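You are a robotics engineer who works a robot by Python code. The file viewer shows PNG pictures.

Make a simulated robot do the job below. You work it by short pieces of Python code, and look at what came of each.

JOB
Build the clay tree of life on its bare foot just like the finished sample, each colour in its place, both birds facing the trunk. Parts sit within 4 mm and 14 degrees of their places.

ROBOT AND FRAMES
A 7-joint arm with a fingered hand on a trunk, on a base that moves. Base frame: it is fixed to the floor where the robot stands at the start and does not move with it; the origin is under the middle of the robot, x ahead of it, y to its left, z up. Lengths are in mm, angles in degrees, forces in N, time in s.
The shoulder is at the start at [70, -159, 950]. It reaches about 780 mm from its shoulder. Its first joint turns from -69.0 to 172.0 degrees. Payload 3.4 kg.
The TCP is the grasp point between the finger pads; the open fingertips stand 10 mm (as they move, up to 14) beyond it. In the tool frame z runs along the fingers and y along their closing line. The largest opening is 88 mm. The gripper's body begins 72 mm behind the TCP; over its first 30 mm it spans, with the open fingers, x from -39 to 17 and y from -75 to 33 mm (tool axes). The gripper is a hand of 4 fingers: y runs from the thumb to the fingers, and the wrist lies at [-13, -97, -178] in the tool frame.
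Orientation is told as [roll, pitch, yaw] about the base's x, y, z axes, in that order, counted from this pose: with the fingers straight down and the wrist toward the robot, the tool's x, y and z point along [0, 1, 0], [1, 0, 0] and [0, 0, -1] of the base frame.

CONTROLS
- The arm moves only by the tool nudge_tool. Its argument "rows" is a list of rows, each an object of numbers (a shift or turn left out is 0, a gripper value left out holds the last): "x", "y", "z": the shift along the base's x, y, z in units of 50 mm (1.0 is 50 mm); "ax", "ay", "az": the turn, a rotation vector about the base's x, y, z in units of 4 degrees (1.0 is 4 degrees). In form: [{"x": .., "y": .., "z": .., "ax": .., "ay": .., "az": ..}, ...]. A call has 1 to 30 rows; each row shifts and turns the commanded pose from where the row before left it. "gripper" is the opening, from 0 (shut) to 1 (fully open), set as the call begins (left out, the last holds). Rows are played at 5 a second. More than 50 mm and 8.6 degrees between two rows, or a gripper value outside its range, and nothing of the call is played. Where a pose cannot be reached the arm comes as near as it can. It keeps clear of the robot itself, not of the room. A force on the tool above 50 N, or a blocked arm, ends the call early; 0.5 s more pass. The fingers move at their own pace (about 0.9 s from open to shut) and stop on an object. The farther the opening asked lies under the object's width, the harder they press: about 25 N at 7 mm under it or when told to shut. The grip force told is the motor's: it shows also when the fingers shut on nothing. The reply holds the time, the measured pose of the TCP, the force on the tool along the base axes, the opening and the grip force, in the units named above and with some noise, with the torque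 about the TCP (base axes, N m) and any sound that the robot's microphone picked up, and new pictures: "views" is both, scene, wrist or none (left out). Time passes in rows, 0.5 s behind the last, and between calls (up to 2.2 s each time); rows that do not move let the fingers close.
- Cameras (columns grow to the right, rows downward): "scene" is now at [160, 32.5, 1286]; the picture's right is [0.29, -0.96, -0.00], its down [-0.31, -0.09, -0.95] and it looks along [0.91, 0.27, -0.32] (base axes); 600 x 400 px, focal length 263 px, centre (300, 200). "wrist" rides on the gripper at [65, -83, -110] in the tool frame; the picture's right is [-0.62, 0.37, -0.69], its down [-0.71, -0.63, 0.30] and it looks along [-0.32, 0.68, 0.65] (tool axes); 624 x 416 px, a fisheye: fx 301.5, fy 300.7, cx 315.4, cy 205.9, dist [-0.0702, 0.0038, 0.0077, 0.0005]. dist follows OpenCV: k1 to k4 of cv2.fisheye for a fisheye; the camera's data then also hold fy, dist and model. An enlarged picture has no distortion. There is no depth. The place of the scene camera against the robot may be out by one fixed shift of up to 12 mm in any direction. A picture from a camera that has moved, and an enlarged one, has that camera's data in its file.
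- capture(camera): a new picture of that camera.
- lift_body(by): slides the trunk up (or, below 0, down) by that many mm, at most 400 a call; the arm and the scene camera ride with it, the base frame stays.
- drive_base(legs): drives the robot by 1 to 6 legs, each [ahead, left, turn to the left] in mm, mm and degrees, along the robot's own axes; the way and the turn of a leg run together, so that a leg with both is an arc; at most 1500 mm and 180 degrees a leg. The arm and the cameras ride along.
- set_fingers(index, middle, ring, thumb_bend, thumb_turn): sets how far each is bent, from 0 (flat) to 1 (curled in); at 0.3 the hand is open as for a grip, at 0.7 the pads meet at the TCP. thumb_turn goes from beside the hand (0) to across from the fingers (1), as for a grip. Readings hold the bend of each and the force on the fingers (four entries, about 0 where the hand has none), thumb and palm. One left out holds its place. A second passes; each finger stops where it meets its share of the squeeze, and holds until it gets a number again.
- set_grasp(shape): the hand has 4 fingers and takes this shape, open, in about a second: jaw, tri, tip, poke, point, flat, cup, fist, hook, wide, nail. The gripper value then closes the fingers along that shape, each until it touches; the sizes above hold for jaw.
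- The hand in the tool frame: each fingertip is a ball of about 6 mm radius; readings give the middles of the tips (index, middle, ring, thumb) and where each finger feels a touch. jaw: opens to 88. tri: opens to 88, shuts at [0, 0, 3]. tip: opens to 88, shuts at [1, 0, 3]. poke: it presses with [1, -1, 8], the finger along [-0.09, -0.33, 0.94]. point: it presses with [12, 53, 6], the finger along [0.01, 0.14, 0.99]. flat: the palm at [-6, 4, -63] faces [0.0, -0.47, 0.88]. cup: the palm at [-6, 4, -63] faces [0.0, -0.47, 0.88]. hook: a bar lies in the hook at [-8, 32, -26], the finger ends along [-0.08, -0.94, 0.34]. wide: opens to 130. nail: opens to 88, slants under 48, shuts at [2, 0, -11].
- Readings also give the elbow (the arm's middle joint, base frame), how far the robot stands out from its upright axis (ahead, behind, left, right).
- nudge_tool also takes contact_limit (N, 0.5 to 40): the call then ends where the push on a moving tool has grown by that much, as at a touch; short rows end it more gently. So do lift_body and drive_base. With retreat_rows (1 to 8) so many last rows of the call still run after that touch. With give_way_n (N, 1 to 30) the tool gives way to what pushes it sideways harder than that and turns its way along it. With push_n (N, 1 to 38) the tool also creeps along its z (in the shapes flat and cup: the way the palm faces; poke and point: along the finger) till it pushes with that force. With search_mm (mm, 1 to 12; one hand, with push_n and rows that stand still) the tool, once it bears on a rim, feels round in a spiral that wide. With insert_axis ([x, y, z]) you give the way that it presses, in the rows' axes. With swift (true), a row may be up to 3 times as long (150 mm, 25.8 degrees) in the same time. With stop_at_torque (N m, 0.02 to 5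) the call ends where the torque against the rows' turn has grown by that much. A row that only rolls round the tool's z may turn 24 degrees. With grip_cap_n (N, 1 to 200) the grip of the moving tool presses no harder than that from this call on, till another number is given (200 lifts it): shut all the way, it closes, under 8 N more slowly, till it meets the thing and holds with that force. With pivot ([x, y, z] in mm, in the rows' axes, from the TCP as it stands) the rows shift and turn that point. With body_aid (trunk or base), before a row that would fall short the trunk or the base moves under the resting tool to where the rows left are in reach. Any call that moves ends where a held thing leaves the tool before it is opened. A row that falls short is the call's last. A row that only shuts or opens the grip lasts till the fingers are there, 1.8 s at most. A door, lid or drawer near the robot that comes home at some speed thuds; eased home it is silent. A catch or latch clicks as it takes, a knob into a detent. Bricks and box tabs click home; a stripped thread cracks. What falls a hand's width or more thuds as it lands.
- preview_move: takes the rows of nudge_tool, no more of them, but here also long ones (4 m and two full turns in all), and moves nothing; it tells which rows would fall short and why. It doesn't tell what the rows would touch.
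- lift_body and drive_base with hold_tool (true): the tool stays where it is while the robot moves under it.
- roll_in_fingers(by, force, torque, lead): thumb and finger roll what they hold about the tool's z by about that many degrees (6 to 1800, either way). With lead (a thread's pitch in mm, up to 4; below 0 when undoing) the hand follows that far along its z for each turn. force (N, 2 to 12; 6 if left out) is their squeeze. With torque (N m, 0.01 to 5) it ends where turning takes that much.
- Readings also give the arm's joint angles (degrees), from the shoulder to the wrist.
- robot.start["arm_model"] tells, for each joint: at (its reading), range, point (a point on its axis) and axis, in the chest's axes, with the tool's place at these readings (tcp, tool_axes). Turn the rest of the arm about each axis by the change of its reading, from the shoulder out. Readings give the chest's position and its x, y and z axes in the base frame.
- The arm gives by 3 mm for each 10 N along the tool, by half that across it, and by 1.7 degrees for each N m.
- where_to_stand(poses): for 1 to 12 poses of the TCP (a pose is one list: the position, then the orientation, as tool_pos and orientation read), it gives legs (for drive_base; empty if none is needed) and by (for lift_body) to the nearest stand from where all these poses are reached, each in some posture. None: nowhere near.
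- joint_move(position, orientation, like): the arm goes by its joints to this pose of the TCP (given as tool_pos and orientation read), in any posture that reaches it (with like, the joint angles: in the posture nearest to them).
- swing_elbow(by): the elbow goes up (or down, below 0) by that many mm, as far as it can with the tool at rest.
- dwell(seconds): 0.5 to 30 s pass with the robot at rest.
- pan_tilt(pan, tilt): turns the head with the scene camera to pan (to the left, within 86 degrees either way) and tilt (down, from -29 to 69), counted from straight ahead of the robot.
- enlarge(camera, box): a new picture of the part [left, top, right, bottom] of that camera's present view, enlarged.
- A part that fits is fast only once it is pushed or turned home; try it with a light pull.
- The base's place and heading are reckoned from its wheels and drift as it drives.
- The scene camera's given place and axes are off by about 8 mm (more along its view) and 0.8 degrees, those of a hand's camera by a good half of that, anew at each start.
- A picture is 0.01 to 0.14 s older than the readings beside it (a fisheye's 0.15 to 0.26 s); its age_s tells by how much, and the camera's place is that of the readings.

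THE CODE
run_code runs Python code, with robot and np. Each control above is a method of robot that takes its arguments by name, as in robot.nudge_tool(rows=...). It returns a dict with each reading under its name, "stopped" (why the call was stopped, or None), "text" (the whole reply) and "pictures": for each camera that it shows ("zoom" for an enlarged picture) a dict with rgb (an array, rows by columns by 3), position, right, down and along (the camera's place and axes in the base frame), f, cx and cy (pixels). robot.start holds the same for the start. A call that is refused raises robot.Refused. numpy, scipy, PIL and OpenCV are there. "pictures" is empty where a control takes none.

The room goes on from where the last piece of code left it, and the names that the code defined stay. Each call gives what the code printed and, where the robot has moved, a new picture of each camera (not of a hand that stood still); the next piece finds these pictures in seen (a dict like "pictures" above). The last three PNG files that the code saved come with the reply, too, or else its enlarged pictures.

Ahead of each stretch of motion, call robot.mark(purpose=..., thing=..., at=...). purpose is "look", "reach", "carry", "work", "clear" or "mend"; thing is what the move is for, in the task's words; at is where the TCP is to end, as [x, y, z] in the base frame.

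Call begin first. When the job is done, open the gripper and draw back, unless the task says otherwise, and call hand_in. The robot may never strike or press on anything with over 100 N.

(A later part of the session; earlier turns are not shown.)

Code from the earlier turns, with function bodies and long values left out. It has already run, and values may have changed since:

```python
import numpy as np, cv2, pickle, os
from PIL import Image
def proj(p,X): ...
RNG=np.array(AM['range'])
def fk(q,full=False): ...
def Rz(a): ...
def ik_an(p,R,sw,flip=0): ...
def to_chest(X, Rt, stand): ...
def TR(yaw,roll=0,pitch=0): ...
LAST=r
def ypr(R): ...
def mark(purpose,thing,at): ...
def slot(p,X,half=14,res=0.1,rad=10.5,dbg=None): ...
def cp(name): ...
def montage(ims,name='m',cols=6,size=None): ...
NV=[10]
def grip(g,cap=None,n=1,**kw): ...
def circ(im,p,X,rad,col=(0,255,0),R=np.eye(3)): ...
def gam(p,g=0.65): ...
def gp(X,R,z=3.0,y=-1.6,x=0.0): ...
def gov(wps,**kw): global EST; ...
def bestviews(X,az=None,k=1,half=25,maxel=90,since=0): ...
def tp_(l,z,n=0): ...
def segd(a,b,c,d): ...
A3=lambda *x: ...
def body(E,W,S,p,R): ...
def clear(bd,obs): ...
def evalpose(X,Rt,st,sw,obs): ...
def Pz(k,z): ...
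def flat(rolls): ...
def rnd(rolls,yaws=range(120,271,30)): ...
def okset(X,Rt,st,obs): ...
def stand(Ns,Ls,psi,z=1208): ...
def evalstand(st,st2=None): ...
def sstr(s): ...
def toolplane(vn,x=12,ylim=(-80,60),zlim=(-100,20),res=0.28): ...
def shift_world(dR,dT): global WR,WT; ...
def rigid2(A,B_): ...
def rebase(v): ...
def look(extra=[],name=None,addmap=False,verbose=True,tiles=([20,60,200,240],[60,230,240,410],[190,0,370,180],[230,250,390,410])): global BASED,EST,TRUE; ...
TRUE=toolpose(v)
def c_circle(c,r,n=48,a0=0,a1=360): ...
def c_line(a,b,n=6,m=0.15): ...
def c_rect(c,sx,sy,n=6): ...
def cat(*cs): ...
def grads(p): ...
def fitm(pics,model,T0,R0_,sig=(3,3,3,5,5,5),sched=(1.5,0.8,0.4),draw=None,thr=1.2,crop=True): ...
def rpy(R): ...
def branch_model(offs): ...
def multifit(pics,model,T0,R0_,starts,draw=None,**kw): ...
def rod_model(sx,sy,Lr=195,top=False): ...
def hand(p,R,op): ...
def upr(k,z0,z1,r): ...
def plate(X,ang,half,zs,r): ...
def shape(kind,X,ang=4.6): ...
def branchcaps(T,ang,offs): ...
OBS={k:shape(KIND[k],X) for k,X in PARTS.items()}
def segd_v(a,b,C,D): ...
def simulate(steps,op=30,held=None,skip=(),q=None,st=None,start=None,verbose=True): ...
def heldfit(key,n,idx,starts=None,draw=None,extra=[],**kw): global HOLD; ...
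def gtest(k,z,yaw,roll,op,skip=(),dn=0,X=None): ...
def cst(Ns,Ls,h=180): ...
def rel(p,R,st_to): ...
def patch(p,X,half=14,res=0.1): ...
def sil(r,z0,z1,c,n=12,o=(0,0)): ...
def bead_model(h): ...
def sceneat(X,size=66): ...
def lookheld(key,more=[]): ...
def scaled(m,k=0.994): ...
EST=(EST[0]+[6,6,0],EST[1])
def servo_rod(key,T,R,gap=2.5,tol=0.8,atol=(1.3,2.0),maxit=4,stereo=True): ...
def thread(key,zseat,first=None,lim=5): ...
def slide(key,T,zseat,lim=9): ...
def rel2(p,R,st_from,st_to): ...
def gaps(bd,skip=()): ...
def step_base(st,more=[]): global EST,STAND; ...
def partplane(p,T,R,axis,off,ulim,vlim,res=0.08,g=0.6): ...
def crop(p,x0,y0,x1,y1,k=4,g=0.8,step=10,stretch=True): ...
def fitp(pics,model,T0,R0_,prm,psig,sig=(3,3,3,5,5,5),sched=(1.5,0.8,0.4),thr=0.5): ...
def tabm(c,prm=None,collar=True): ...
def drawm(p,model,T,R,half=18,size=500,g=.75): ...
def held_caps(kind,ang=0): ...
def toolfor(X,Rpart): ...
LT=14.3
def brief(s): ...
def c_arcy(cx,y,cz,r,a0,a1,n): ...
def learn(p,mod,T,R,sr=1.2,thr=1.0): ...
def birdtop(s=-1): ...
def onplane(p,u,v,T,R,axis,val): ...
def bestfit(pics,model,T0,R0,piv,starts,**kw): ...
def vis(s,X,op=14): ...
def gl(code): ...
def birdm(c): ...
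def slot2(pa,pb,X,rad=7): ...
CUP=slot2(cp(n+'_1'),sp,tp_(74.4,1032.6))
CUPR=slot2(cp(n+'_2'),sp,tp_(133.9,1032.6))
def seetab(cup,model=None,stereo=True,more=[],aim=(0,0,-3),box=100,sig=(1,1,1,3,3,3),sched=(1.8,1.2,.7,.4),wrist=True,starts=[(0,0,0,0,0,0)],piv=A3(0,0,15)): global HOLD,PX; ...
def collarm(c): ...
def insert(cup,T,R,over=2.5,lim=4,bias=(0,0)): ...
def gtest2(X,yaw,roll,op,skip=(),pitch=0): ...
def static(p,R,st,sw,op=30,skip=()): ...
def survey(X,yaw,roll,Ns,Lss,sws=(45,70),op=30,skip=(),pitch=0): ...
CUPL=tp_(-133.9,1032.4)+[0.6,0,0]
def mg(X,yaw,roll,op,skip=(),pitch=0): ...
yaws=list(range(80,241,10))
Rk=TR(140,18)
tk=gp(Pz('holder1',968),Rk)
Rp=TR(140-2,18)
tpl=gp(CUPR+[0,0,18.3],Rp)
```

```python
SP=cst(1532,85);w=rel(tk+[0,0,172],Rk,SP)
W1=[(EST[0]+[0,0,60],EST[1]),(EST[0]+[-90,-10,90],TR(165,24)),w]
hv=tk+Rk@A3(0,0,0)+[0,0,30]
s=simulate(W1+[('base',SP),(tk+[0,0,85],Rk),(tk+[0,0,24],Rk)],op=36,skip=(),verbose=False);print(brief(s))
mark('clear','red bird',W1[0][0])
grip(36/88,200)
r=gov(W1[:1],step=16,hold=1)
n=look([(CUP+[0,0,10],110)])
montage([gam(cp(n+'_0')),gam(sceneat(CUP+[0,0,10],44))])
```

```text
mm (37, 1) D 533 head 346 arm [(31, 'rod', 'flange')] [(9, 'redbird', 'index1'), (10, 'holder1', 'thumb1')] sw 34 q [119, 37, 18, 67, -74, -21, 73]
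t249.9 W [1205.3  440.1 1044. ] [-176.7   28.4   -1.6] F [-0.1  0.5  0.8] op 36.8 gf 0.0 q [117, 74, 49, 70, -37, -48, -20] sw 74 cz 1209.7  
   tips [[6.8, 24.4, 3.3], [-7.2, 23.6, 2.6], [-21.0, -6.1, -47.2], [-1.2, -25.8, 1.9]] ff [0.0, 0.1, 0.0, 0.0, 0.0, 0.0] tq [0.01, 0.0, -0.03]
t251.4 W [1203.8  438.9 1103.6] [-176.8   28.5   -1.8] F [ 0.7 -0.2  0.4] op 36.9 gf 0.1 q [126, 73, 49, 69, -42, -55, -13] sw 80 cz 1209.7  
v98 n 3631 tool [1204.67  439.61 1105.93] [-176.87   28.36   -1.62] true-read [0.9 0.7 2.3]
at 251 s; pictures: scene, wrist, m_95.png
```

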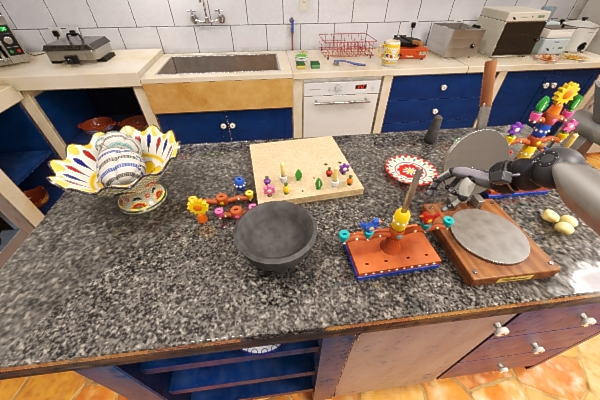

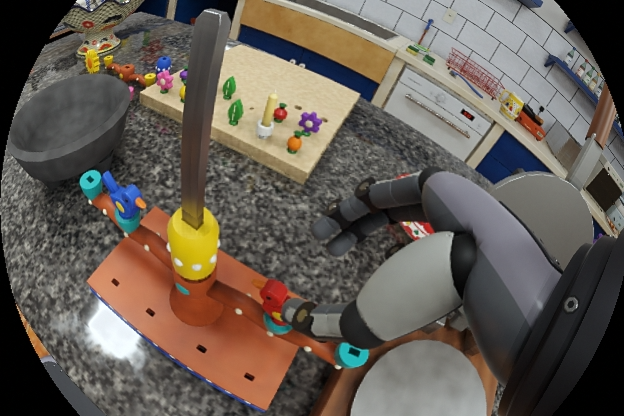

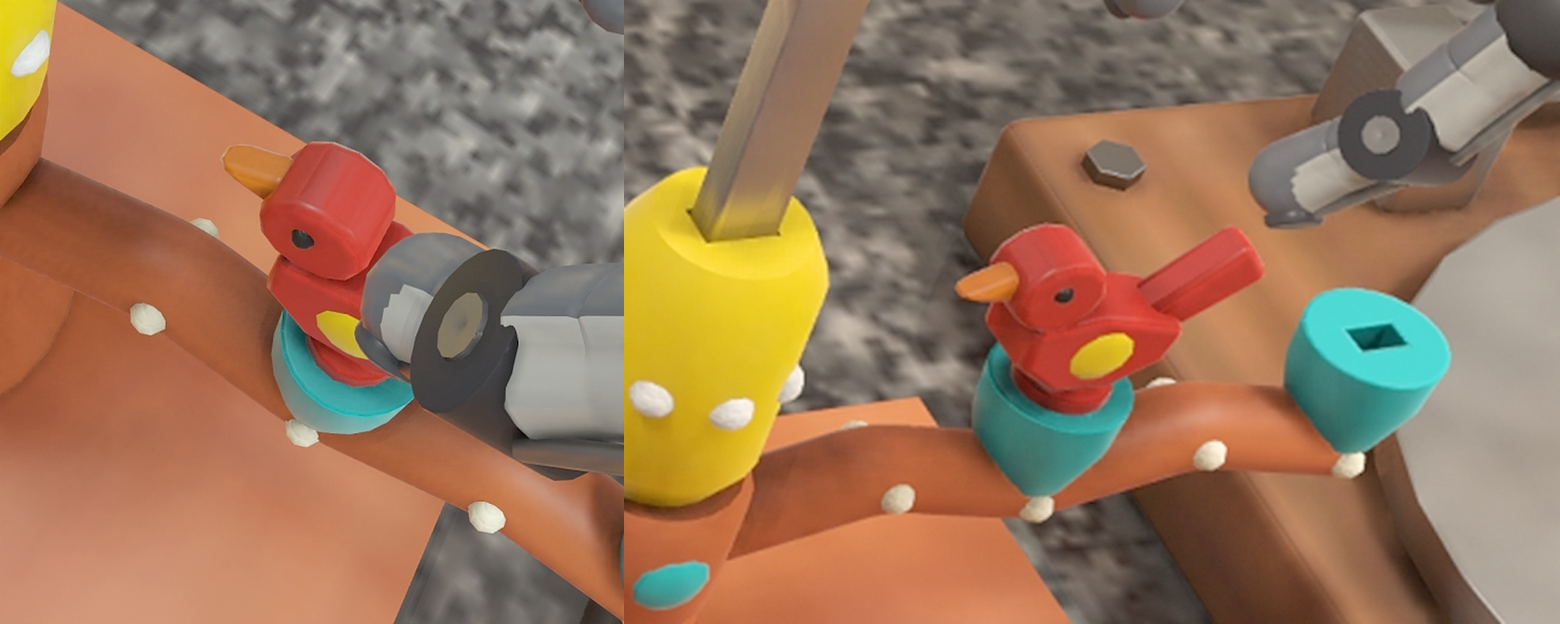

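```python
mark('reach','candle holder',tk)
r=gov(W1[1:],step=30,rstep=7,blend=30)
n=step_base(SP)
r=gov([(tk+[0,0,95],Rk),(tk+[0,0,32],Rk)],step=20,blend=12,hold=2)
Th=Pz('holder1',949.7)
n=look([(Th+[0,0,25],104),(Th+[0,0,62],104)]);print(TRUE[0]-tk)
ims=[]
for i in(0,1):
    p=cp(n+'_%d'%i);im=gam(p,.7);circ(im,p,Th+[0,0,25],12.85);circ(im,p,Th+[0,0,8.8],12.85,(255,0,0));circ(im,p,Th+[0,0,72],6.5,(255,0,0));ims.append(im)
montage(ims)
```

```text
t253.4 W [1088.2  399.4 1139.9] [140.4  18.2   0.1] F [ 0.2  0.7 -0.1] op 36.9 gf 0.1 q [132, 40, 27, 64, -67, -42, 58] sw 48 cz 1211.7  
t255.6 W [ 949.6  281.7 1140. ] [140.   18.3   0.2] F [ 0.3 -1.2 -0.1] op 36.9 gf 0.1 q [132, 40, 27, 64, -67, -42, 58] sw 48 cz 1212.0  
base [1608.6  -72.1 -180.7] wanted [1601.9  -73.6  180. ] [699.0, 251.0, 257.0, 412.0]
rebased [0. 3.] base [1606.4  -73.8 -180.7]
v100 n 3246 tool [ 947.35  279.69 1144.29] [140.    18.12   0.32] true-read [-0.   0.   4.3]
t258.0 W [ 944.4  277.5 1000.5] [140.1  18.   -0.3] F [-0.1  0.  -0. ] op 36.9 gf 0.0 q [119, 37, 19, 67, -74, -22, 73] sw 35 cz 1212.2  
rebased [0.1 2.6] base [1608.9  -71.2 -180.6]
v101 n 1632 tool [ 946.29  279.29 1004.76] [140.    18.1   -0.21] true-read [ 0.  -0.   4.3]
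[ 2.42  2.45 33.91]
at 258 s; pictures: scene, wrist, m_96.png
```

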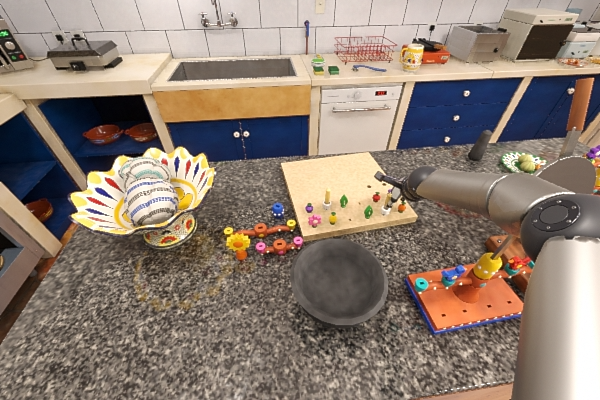

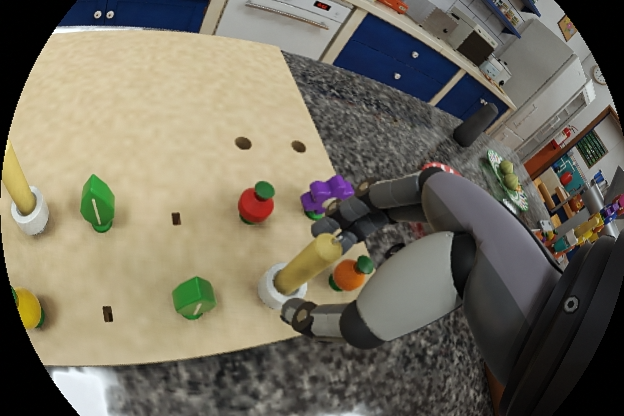

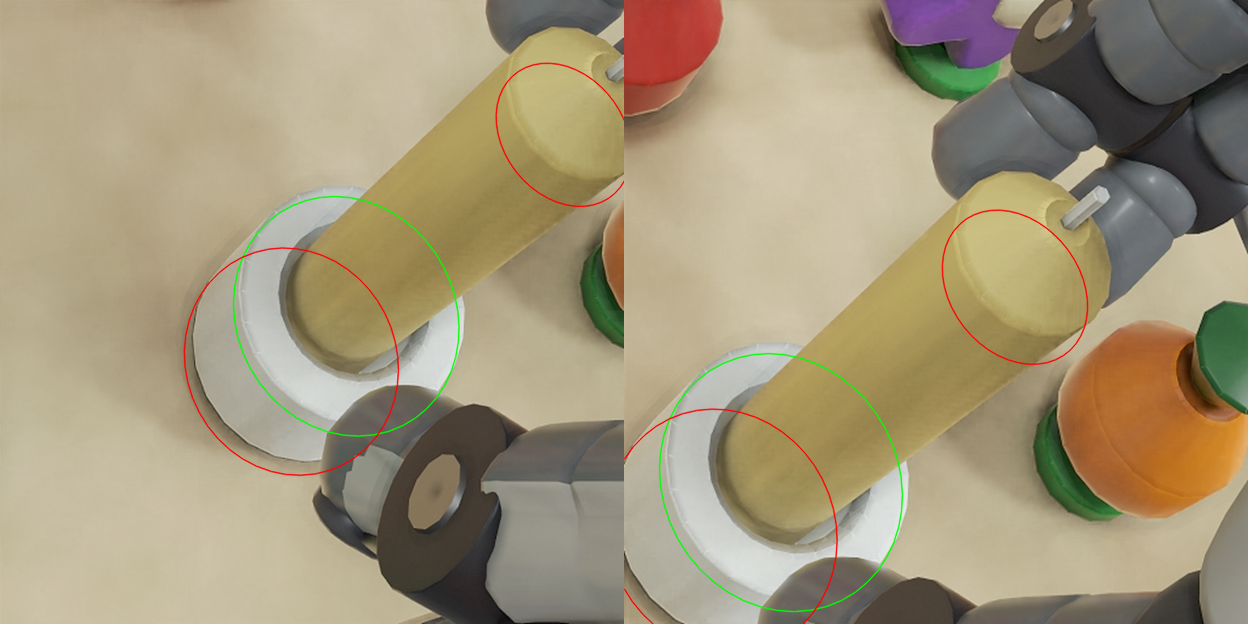

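```python
HP=np.array([12.85,25,8.8,8.0])
def holdm(c,prm=None,low=False):
    ro,zt,zb,ri=HP if prm is None else prm;az=np.degrees(np.arctan2(c[1],c[0]))
    o=[c_circle([0,0,zt],ro-.15,14,az+85,az+145),c_circle([0,0,zt],ro-.15,14,az+219,az+279),c_circle([0,0,zt],ri,30,az-115,az+122),c_circle([0,0,zb],ro,30,az-80,az+85),sil(ro,zb+1,zt-1,c,8)]
    return cat(*o)
sp=sceneat(Th+[0,0,20],44);p=cp(n+'_0')
T,R,pr,i_=fitp([p,sp],holdm,Th,np.eye(3),HP,(.3,.5,1,.5),sig=(2,2,.01,.01,.01,.01),sched=(2,1.2,.7,.4));print(T-Th,pr,i_)
montage([drawm(q,lambda c:holdm(c,pr),T,R) for q in(p,sp)])
```

```text
[-1.12  0.9   0.  ] [12.93 25.34 10.21  8.66] {'n': 184, 'inl': 0.9}
at 258 s; pictures: m_97.png
```

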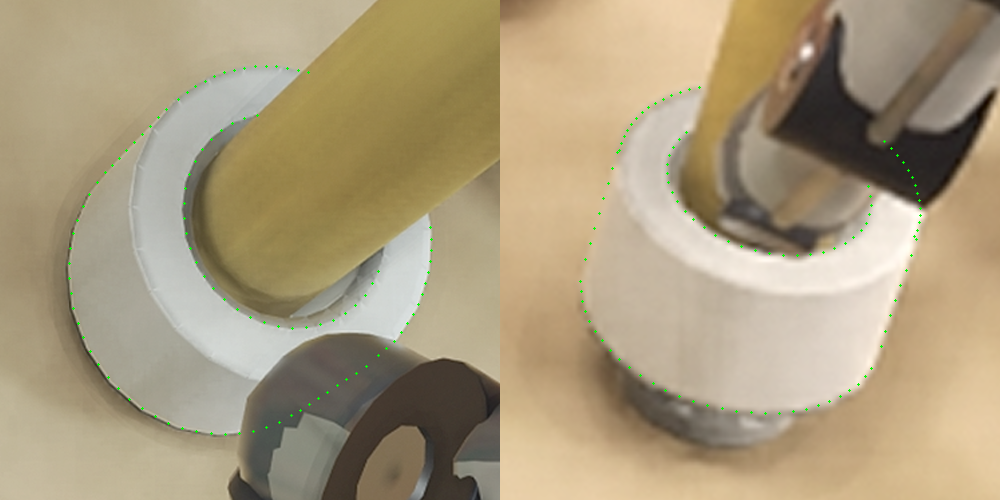

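```python
HP=pr.copy();Th=T.copy();tk=gp(Th+[0,0,18.0],Rk,y=-1.4)
r=gov([(tk+[0,0,24],Rk),(tk,Rk)],step=9,blend=0,contact_limit=3,hold=2)
n=look([(Th+[0,0,22],104),(Th+[0,0,66],104)]);print(TRUE[0]-tk,r['stopped'],LAST['finger forces'],LAST['fingertips'])
p=cp(n+'_0');sp=sceneat(Th+[0,0,40],50);T,R,i_=fitm([p],holdm,Th,np.eye(3),sig=(1,1,.01,.01,.01,.01));print(T-Th,i_,TRUE[1].T@(T+[0,0,18]-TRUE[0]))
montage([drawm(p,holdm,T,R),gam(cp(n+'_1')),gam(sp)],cols=3)
```

```text
t260.0 W [941.7 277.9 965.3] [140.1  18.   -0.2] F [ 0.3 -0.3 -0.3] op 36.9 gf 0.0 q [113, 35, 20, 64, -76, -19, 75] sw 33 cz 1209.1  
v103 n 770 tool [942.01 277.65 969.67] [140.    18.08  -0.1 ] true-read [ 0.3 -0.3  4.4]
[-0.89  0.04 -0.89] None [0.0, 0.1, 0.1, 0.1, 0.1, 0.1] [[6.8, 24.4, 3.3], [-7.2, 23.6, 2.6], [-21.0, -6.1, -47.2], [-1.2, -25.8, 1.9]]
[-0.02 -0.05  0.  ] {'n': 100, 'inl': 0.9, 'd': array([-0.02, -0.05,  0.  ,  0.  ,  0.  ,  0.  ])} [-0.2  -2.13  2.  ]
at 260 s; pictures: scene, wrist, m_98.png
```

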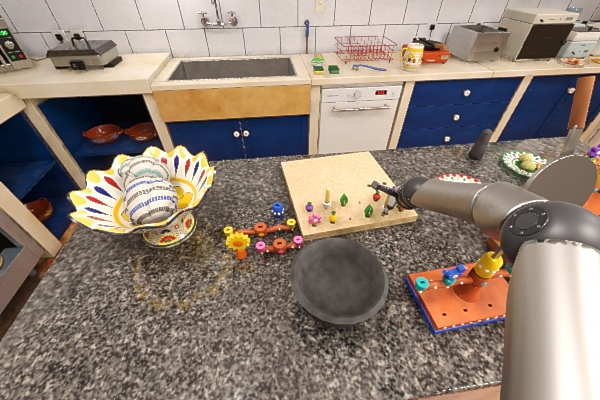

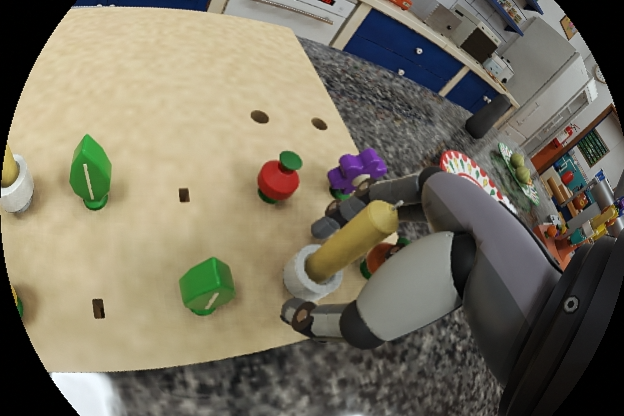

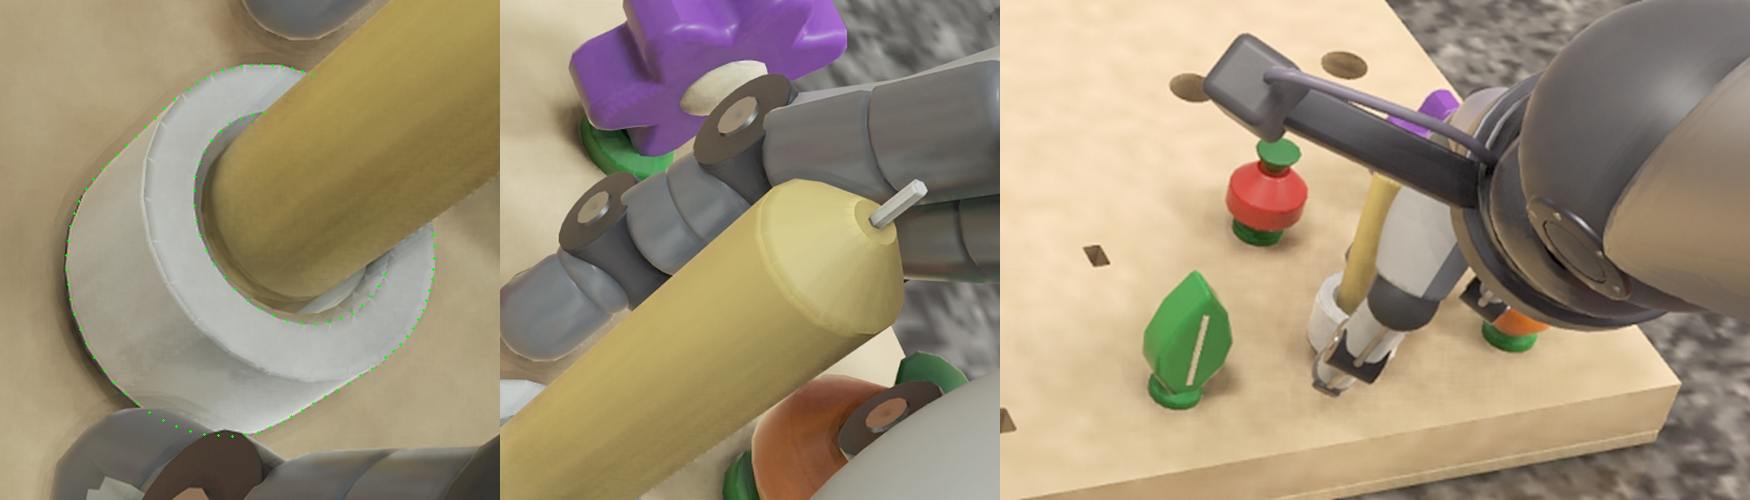

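```python
HOLD=(TRUE[1].T@(T-TRUE[0]),TRUE[1].T@Rz(94.6))
r=grip(0,12)
mark('carry','candle holder',tpl)
p0=EST[0].copy()
r=gov([(p0+[0,0,16],None),(p0+[0,0,62],None)],step=10,blend=0,hold=2)
T=EST[0]+EST[1]@HOLD[0];n=look([(T+[0,0,16],104),(Th,70)]);sp=sceneat(T+[0,0,5],44)
p=cp(n+'_0');T0=TRUE[0]+TRUE[1]@HOLD[0];Ri=TRUE[1]@HOLD[1]
T,R,i_=bestfit([p],holdm,T0,Ri,A3(0,0,18),[(0,0,0,0,0,0),(1,1,0,0,0,0),(1,-1,0,0,0,0),(-1,1,0,0,0,0),(-1,-1,0,0,0,0)],sig=(1,1,.5,3,3,.01),sched=(2,1.2,.7,.4));print(T-T0,rpy(R),i_,LAST['finger forces'])
print(slot(cp(n+'_1'),Th))
montage([drawm(p,holdm,T,R),gam(cp(n+'_1')),gam(sp)],cols=3)
```

```text
t261.5 W [941.6 277.8 965.5] [140.1  18.   -0.2] F [-0.1  0.1  0. ] op 19.8 gf 11.6 q [113, 35, 20, 64, -76, -19, 75] sw 33 cz 1209.2  
   tips [[8.5, 12.5, 3.1], [-6.6, 10.5, 2.8], [-21.0, -6.1, -47.2], [-0.4, -20.6, 1.4]] ff [2.3, 1.6, 0.0, 0.0, 3.8, 0.1] tq [-0.02, -0.04, -0.01]
t263.6 W [ 944.   278.3 1026.9] [140.1  17.8   0.2] F [-0.  -0.  -0.3] op 18.1 gf 8.2 q [121, 38, 22, 67, -72, -27, 68] sw 38 cz 1209.2  
v105 n 2194 tool [ 943.79  277.93 1030.49] [140.    17.83   0.33] true-read [-0.2 -0.4  3.6]
[ 0.88 -1.95  0.16] [-0.18  3.29 94.61] {'n': 91, 'inl': 0.78, 'd': array([ 1.96, -2.87,  0.17, -3.19,  0.05,  0.  ])} [3.8, 3.2, 0.0, 0.0, 7.1, 0.0]
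(array([944.15, 275.38, 949.7 ]), np.float64(95.09483236198282), array([9.5, 5.9]))
at 264 s; pictures: scene, wrist, m_99.png
```

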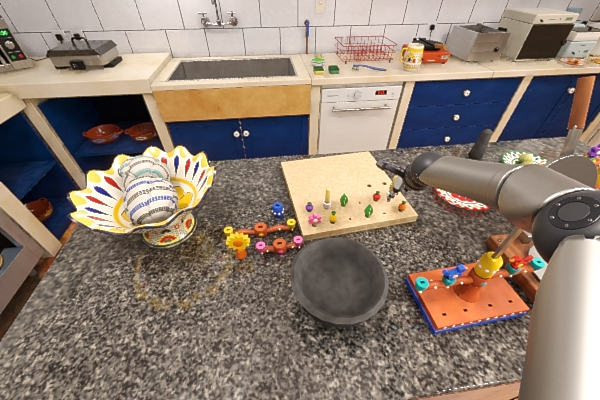

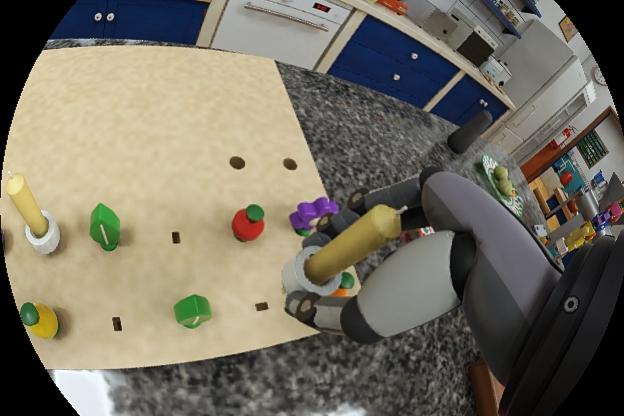

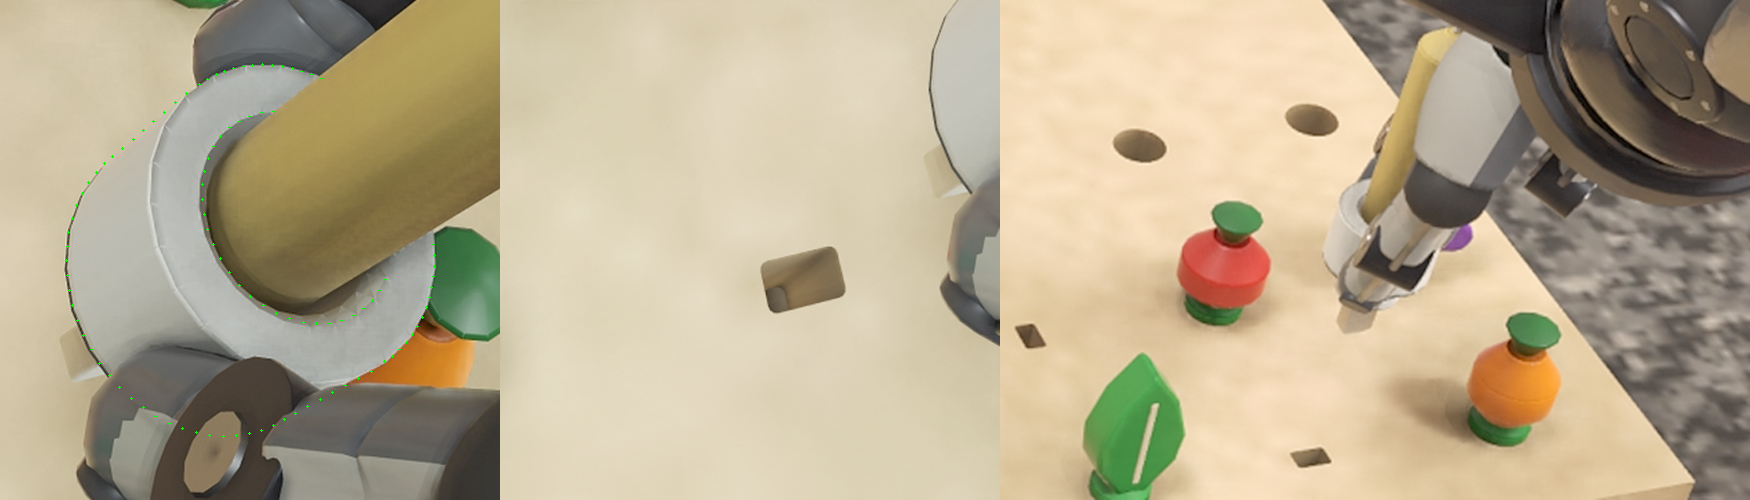

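```python
def tabtip(c):
    P,Tn=tabm(c,collar=False);k=P[:,2]<-9.5;return P[k],Tn[k]
def holdt(c): return cat(holdm(c),tabtip(c),tabtip(c))
T,R,i_=bestfit([p,sp],holdt,T,R,A3(0,0,18),[(0,0,0,a_,b_,0) for a_ in(0,2,-2) for b_ in(0,2,-2)],sig=(1,1,1,3,3,3),sched=(1.5,1,.7,.4),thr=.5);print(T-T0,rpy(R),i_)
HOLD=(TRUE[1].T@(T-TRUE[0]),TRUE[1].T@R);OBS.pop('holder1',None)
montage([drawm(q,holdt,T,R) for q in(p,sp)])
RP=Rz(92.7);t,Rt=toolfor(CUPR+[0,0,LT+20],RP);print(t,ypr(Rt));hc=held_caps('holder')
for Nq,Lq in [(1690,200),(1710,200),(1710,160)]:
  for zz in (85,110):
    SQ=cst(Nq,Lq);w=rel(t+[-15,0,zz],Rt,SQ)
    s2=simulate([(EST[0]+[0,0,50],EST[1]),w,('base',SQ),(t+[0,0,30],Rt),(t,Rt)],op=20,held=hc,verbose=False);print(Nq,Lq,w[0].round(),brief(s2),vis(s2,CUPR+[0,0,22],20))
```

```text
[-0.03 -0.93 -0.1 ] [  1.89   0.64 105.04] {'n': 282, 'inl': 0.71, 'd': array([-0.96,  1.65, -0.31,  4.24,  2.83, 10.32])}
[1200.58  500.74 1087.46] [127.65  15.91   0.88]
1690 200 [1040.  395. 1172.] mm (16, 1) D 514 head 346 arm [(20, 'rod', 'cam')] [(15, 'teal', 'held3'), (24, 'redbird', 'thumb1')] sw 49 q [151, 54, 6, 83, -83, -38, 73] [(8, 'thumb1'), (16, 'thumb2')]
1690 200 [1040.  395. 1197.] mm (16, 1) D 514 head 346 arm [(20, 'rod', 'cam')] [(15, 'teal', 'held3'), (24, 'redbird', 'thumb1')] sw 50 q [151, 55, 6, 83, -84, -38, 73] [(8, 'thumb1'), (16, 'thumb2')]
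1710 200 [1020.  395. 1172.] mm (23, 1) D 514 head 346 arm [(20, 'rod', 'cam')] [(15, 'teal', 'held3'), (24, 'redbird', 'thumb1')] sw 48 q [144, 52, 10, 77, -79, -38, 71] [(8, 'thumb1'), (16, 'thumb2')]
1710 200 [1020.  395. 1197.] mm (23, 1) D 518 head 346 arm [(20, 'rod', 'cam')] [(15, 'teal', 'held3'), (24, 'redbird', 'thumb1')] sw 48 q [144, 53, 10, 77, -80, -38, 71] [(8, 'thumb1'), (16, 'thumb2')]
1710 160 [1020.  435. 1172.] mm (28, 1) D 533 head 346 arm [(20, 'rod', 'cam')] [(15, 'teal', 'held3'), (24, 'redbird', 'thumb1')] sw 51 q [139, 56, 15, 68, -75, -39, 59] [(9, 'thumb1'), (17, 'thumb2')]
1710 160 [1020.  435. 1197.] mm (28, 1) D 539 head 346 arm [(20, 'rod', 'cam')] [(15, 'teal', 'held3'), (24, 'redbird', 'thumb1')] sw 51 q [139, 56, 15, 68, -75, -39, 59] [(9, 'thumb1'), (17, 'thumb2')]
at 264 s; pictures: m_100.png
```

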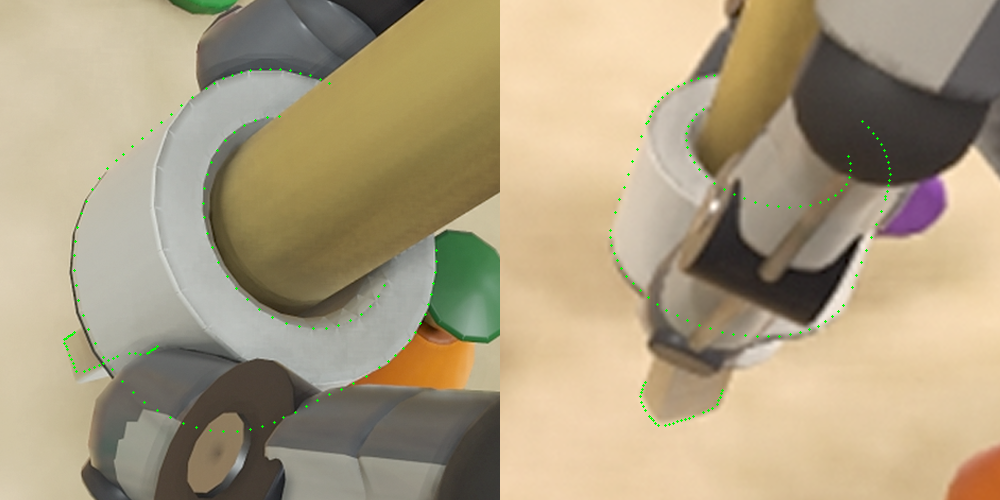

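```python
def unwrap(p,T,R,z,r0,r1,a0,a1,k=6):
    aa=np.radians(np.arange(a0,a1,1/k));rr=np.linspace(r0,r1,70);Aa,Rr=np.meshgrid(aa,rr)
    P=np.c_[(Rr*np.cos(Aa)).ravel(),(Rr*np.sin(Aa)).ravel(),np.full(Aa.size,z)]@R.T+T;uv=proj(p,P)-.5
    im=cv2.remap(p['rgb'],uv[:,0].reshape(Aa.shape).astype(np.float32),uv[:,1].reshape(Aa.shape).astype(np.float32),cv2.INTER_CUBIC).astype(np.float32)
    im=np.clip((im-cv2.GaussianBlur(im,(0,0),12))*7+128,0,255).astype(np.uint8).copy()
    for a in range(int(a0)//10*10+10,int(a1),10): cv2.putText(im,str(a),(int((a-a0)*k)-10,10),cv2.FONT_HERSHEY_PLAIN,.7,(255,0,0));cv2.line(im,(int((a-a0)*k),11),(int((a-a0)*k),16),(255,0,0),1)
    return im
Ru=R@Rz(94.6-105.04)
print(np.degrees(np.arctan2(*(Ru.T@(p['position']-T))[1::-1])))
a=unwrap(cp('v103_0'),Th,Rz(94.6),25.3,11,14,130,330);b=unwrap(p,T,Ru,25.3,11,14,130,330)
Image.fromarray(np.vstack([a,b])).resize((1500,350)).save('unw1.png')
u,w=proj(p,T-R@A3(0,0,12)).astype(int);montage([crop(p,max(u-50,0),w-60,u+70,w+50,6,g=1)])
```

```text
-161.25629202782838
at 264 s; pictures: unw1.png, m_101.png
```

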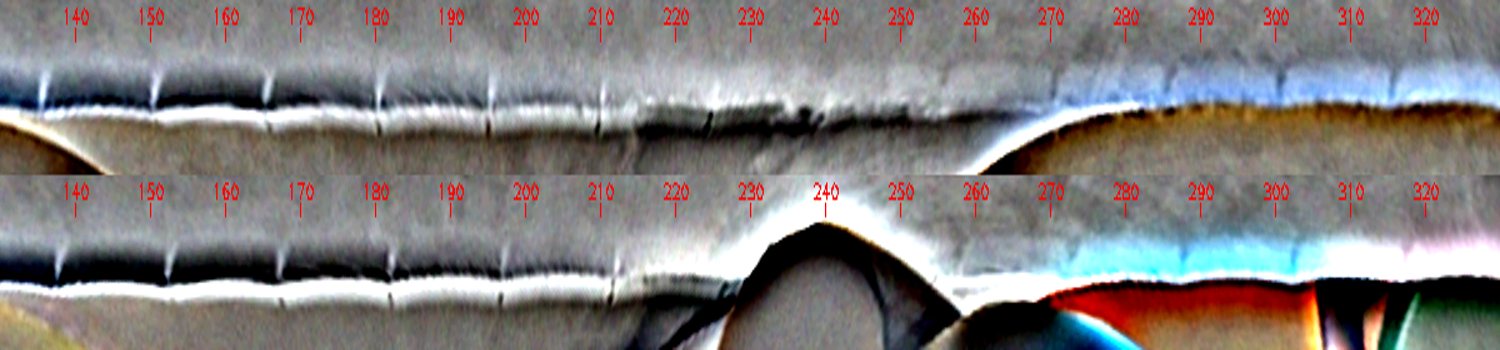

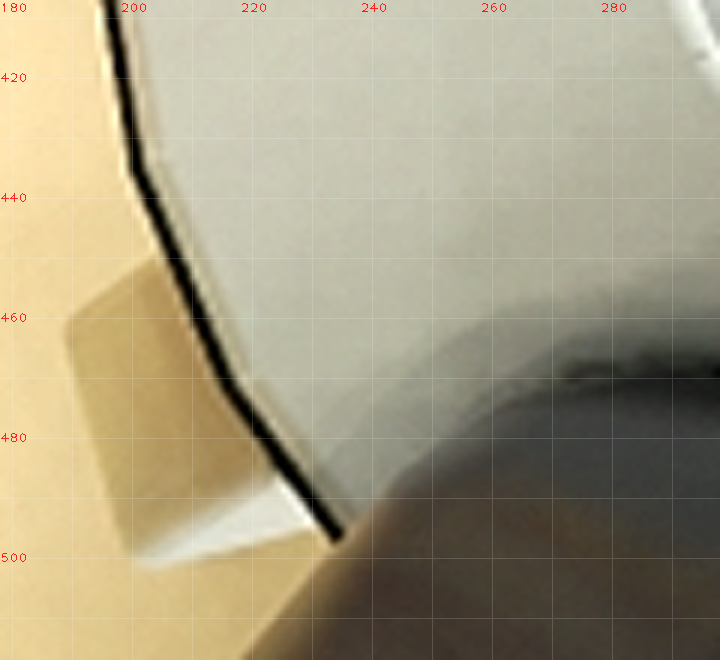

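```python
from scipy.spatial import ConvexHull
def hullm(Vx,c,ds=0.8,m=0.12):
    """outline of a convex piece as seen from c"""
    ax=Vx.mean(0)-c;ax/=np.linalg.norm(ax);e1=np.cross(ax,[0.1,0.2,1]);e1/=np.linalg.norm(e1);e2=np.cross(ax,e1);d=Vx-c;uv=np.c_[d@e1,d@e2]/(d@ax)[:,None]
    h=ConvexHull(uv).vertices;o=[]
    for i,j in zip(h,np.roll(h,-1)):
        Ln=np.linalg.norm(uv[i]-uv[j])*np.linalg.norm(d[i])
        if Ln>0.7: o.append(c_line(Vx[i],Vx[j],max(1,int(Ln/ds)),min(.5,max(m,.35/Ln))))
    return cat(*o)
TV=np.array([[sx*x,sy*y,z] for sx in(1,-1) for sy in(1,-1) for x,y,z in[(3.7,2.12,0),(3.7,2.12,-12.3),(2.7,1.12,-14.3)]])
def tabh(c,rhide=7.85,zhide=0):
    P,Tn=hullm(TV,c,.6);s=(zhide-P[:,2])/(c[2]-P[:,2]);Q=P+s[:,None]*(c-P);k=(np.hypot(Q[:,0],Q[:,1])>rhide+.4)&(P[:,2]<-1)
    return P[k],Tn[k]
def holdt(c):
    P,Tn=tabh(c);s=(HP[2]-P[:,2])/(c[2]-P[:,2]);Q=P+s[:,None]*(c-P);k=np.hypot(Q[:,0],Q[:,1])>HP[0]+.4
    return cat(holdm(c),(P[k],Tn[k]),(P[k],Tn[k]))
T,R,i_=bestfit([p,sp],holdt,T,R@Rz(96.9-105.04),A3(0,0,18),[(0,0,0,a_,b_,0) for a_ in(0,2,-2) for b_ in(0,2,-2)],sig=(1,1,1,3,3,.05),sched=(1.5,1,.7,.4),thr=.5);print(T-T0,rpy(R),i_)
HOLD=(TRUE[1].T@(T-TRUE[0]),TRUE[1].T@R);dr=[drawm(q,holdt,T,R) for q in(p,sp)]
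t,Rt=toolfor(CUPR+[0,0,LT+20],RP);print(t,ypr(Rt));hc=held_caps('holder')
SQ=cst(1705,175);w=rel(t+[-15,0,90],Rt,SQ)
s2=simulate([(EST[0]+[0,0,50],EST[1]),w,('base',SQ),(t+[0,0,30],Rt),(t,Rt)],op=20,held=hc,verbose=False);print(w[0].round(),brief(s2),vis(s2,CUPR+[0,0,22],20))
montage(dr)
```

```text
[ 0.36 -1.09  0.08] [ 1.03  1.07 96.91] {'n': 246, 'inl': 0.77, 'd': array([ 0.38, -0.16,  0.18, -0.07, -0.76,  0.02])}
[1200.12  500.64 1087.3 ] [135.79  16.34   0.25]
[1025.  420. 1177.] mm (25, 1) D 525 head 346 arm [(27, 'rod', 'cam')] [(15, 'teal', 'held3'), (25, 'redbird', 'held0')] sw 57 q [142, 60, 17, 71, -75, -38, 51] [(8, 'thumb1'), (17, 'thumb2')]
at 264 s; pictures: m_102.png
```

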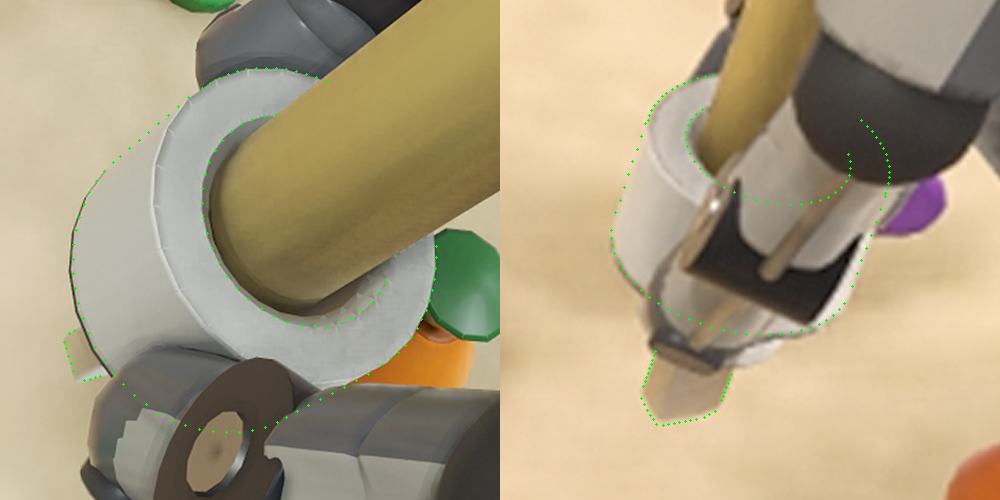

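```python
r=gov([(EST[0]+[0,0,50],EST[1]),w],step=26,blend=25)
n=step_base(SQ)
r=gov([(t+[-3,0,35],Rt),(t,Rt)],step=20,blend=12,hold=2)
T,R,dr=seetab(CUPR,holdt,aim=(0,0,8),box=104,sig=(1,1,1,3,3,.05),more=[(CUPR,80)],piv=A3(0,0,18),starts=[(0,0,0,0,0,0),(0,0,0,2,0,0),(0,0,0,-2,0,0),(0,0,0,0,2,0),(0,0,0,0,-2,0)]);print(LAST['finger forces'])
n='v%d'%(NV[0]-1);montage(dr+[gam(cp(n+'_1')),gam(PX[1])],cols=2)
```

```text
t266.4 W [1023.5  419.5 1174. ] [135.3  16.7  -0.1] F [-0.5  0.4 -0.5] op 17.3 gf 8.7 q [144, 55, 22, 61, -67, -49, 42] sw 60 cz 1210.4  
t268.6 W [1184.2  501.7 1173.5] [135.5  16.6  -0.2] F [-0.   0.3 -0.5] op 17.3 gf 8.5 q [145, 55, 22, 62, -67, -49, 42] sw 60 cz 1211.3  
base [1771.6   17.2 -180. ] wanted [1774.9   16.4  180. ] [617.0, 259.0, 259.0, 548.0]
rebased [0.  1.8] base [1770.5   16.2 -180. ]
v107 n 4385 tool [1182.86  500.58 1177.63] [135.54  16.76   0.08] true-read [0.  0.  4.1]
t270.3 W [1199.8  500.3 1084.3] [136.   16.4   0.4] F [-0.1  0.2 -0.4] op 18.2 gf 8.4 q [144, 59, 13, 73, -74, -37, 50] sw 55 cz 1211.3  
rebased [0.1 3. ] base [1768.9   14.9 -180. ]
v108 collar-cup [-3.66 -2.29 35.06] tip-cup [-4.02 -2.54 20.77] rpy [ 1.48  0.91 92.96] moved [-1.12  0.08 -0.81] 268 0.78
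[3.7, 4.8, 0.0, 0.0, 7.2, 0.0]
at 270 s; pictures: scene, wrist, m_103.png
```

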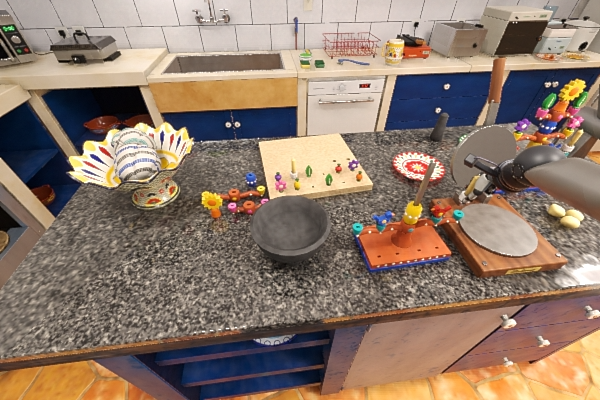

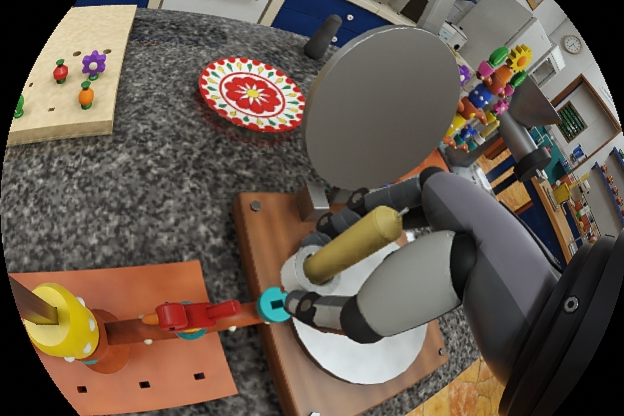

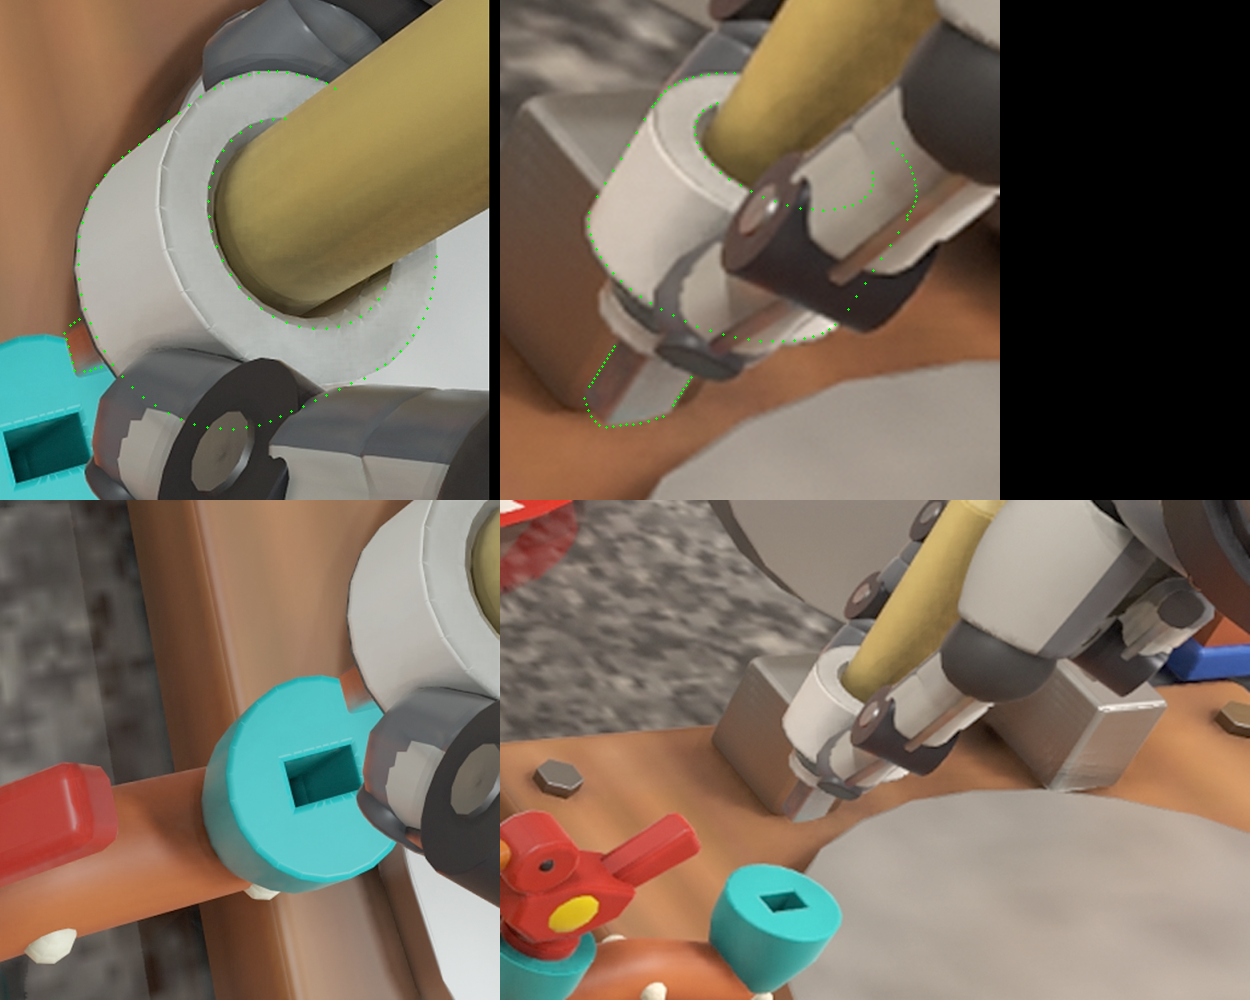

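```python
def cupm(c): return cat(c_rect([0,0,0],9.1,5.4),c_circle([0,0,0],10.9,40))
def seecup(pics,X,ang=92.7):
    T_,R_,i_=fitm(pics,cupm,X,Rz(ang),sig=(2,2,1,.1,.1,1),sched=(2,1.2,.7,.4),thr=.8);print('cup',T_.round(2),(T_-X).round(2),rpy(R_)[2],i_['n'],i_['inl']);return T_,[drawm(q,cupm,T_,R_) for q in pics]
C2,dr=seecup([cp(n+'_1'),PX[1]],CUPR);montage(dr)
```

```text
cup [1203.01  497.88 1032.77] [ 0.89 -0.2  -0.34] 91.92 111 0.67
at 270 s; pictures: m_104.png
```

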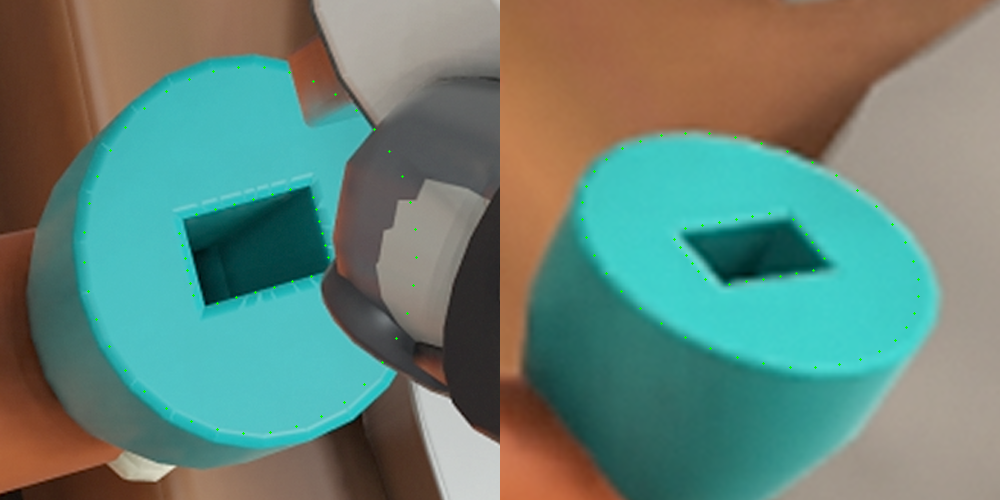

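```python
def cupm(c): return cat(c_rect([0,0,0],9.1,5.4,8),c_circle([0,0,-.3],11.9,30))
CUPR,dr=seecup([cp(n+'_1'),PX[1]],C2,92.4)
RP=Rz(92.4);t,Rt=toolfor(CUPR+[0,0,LT+3],RP)
r=gov([(t,Rt)],step=9,rstep=2,hold=2)
T,R,dr=seetab(CUPR,holdt,aim=(0,0,8),box=104,sig=(1,1,1,3,3,.05),piv=A3(0,0,18));montage(dr)
```

```text
cup [1203.01  498.29 1032.66] [-0.    0.41 -0.11] 92.47 117 0.92
t271.3 W [1199.9  501.7 1068.5] [135.6  14.5   0.5] F [ 0.   0.1 -0.3] op 18.3 gf 8.7 q [142, 60, 14, 73, -77, -36, 53] sw 55 cz 1212.6  
v110 collar-cup [-1.25  0.12 18.59] tip-cup [-1.23  0.11  4.29] rpy [-0.08  0.05 92.51] moved [ 0.31 -0.59  0.67] 260 0.81
at 271 s; pictures: scene, wrist, m_105.png
```

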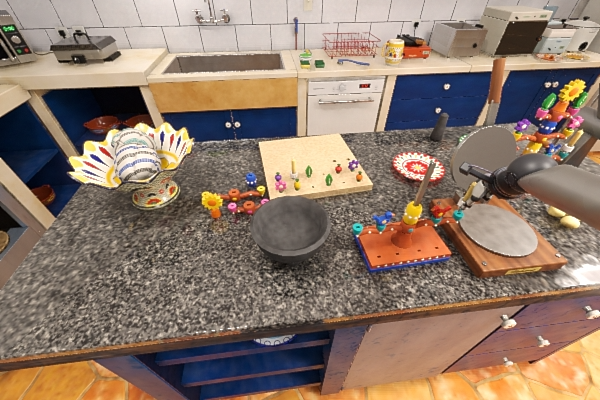

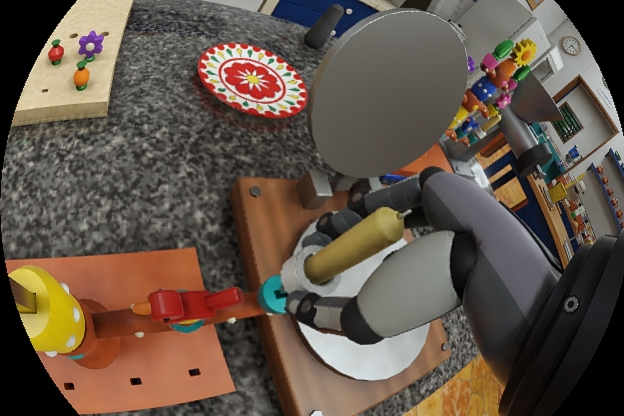

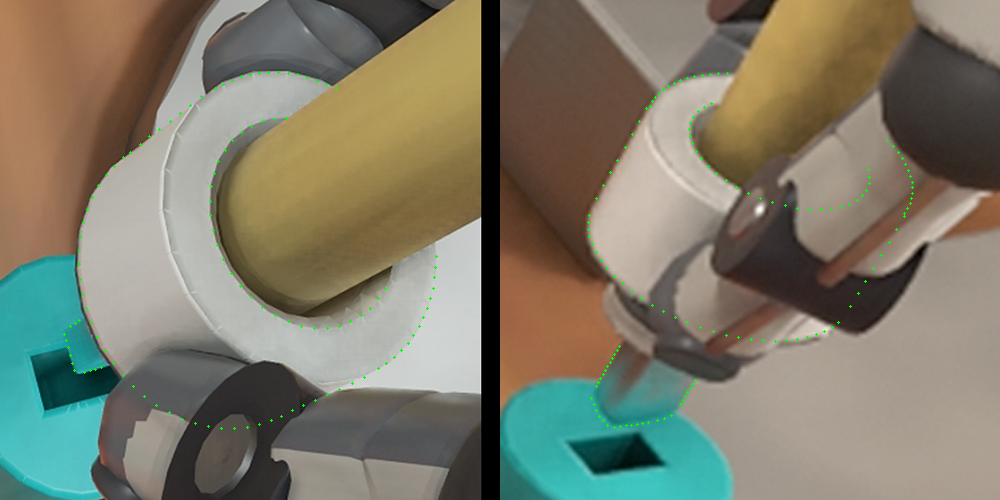

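```python
r=insert(CUPR,T,R,over=2,lim=3)
T,R,dr=seetab(CUPR,holdm,aim=(0,0,8),box=104,sig=(1,1,1,3,3,.05),piv=A3(0,0,18));montage(dr+[gam(PX[1])])
```

```text
t273.3 W [1201.7  499.8 1046.3] [135.5  14.5   0.5] F [-0.1  0.7  0.3] op 18.0 gf 8.2 q [140, 60, 12, 74, -79, -33, 55] sw 52 cz 1212.6  
insert: stopped None force [-0.23, 0.62, 0.35] ff [4.3, 4.5, 0.0, 0.1, 7.1, 0.0]
v112 collar-cup [ 1.05 -0.28 -2.77] tip-cup [  1.34  -0.15 -17.07] rpy [-1.15 -0.46 92.48] moved [ 0.15  0.01 -0.05] 177 0.78
at 273 s; pictures: scene, wrist, m_106.png
```

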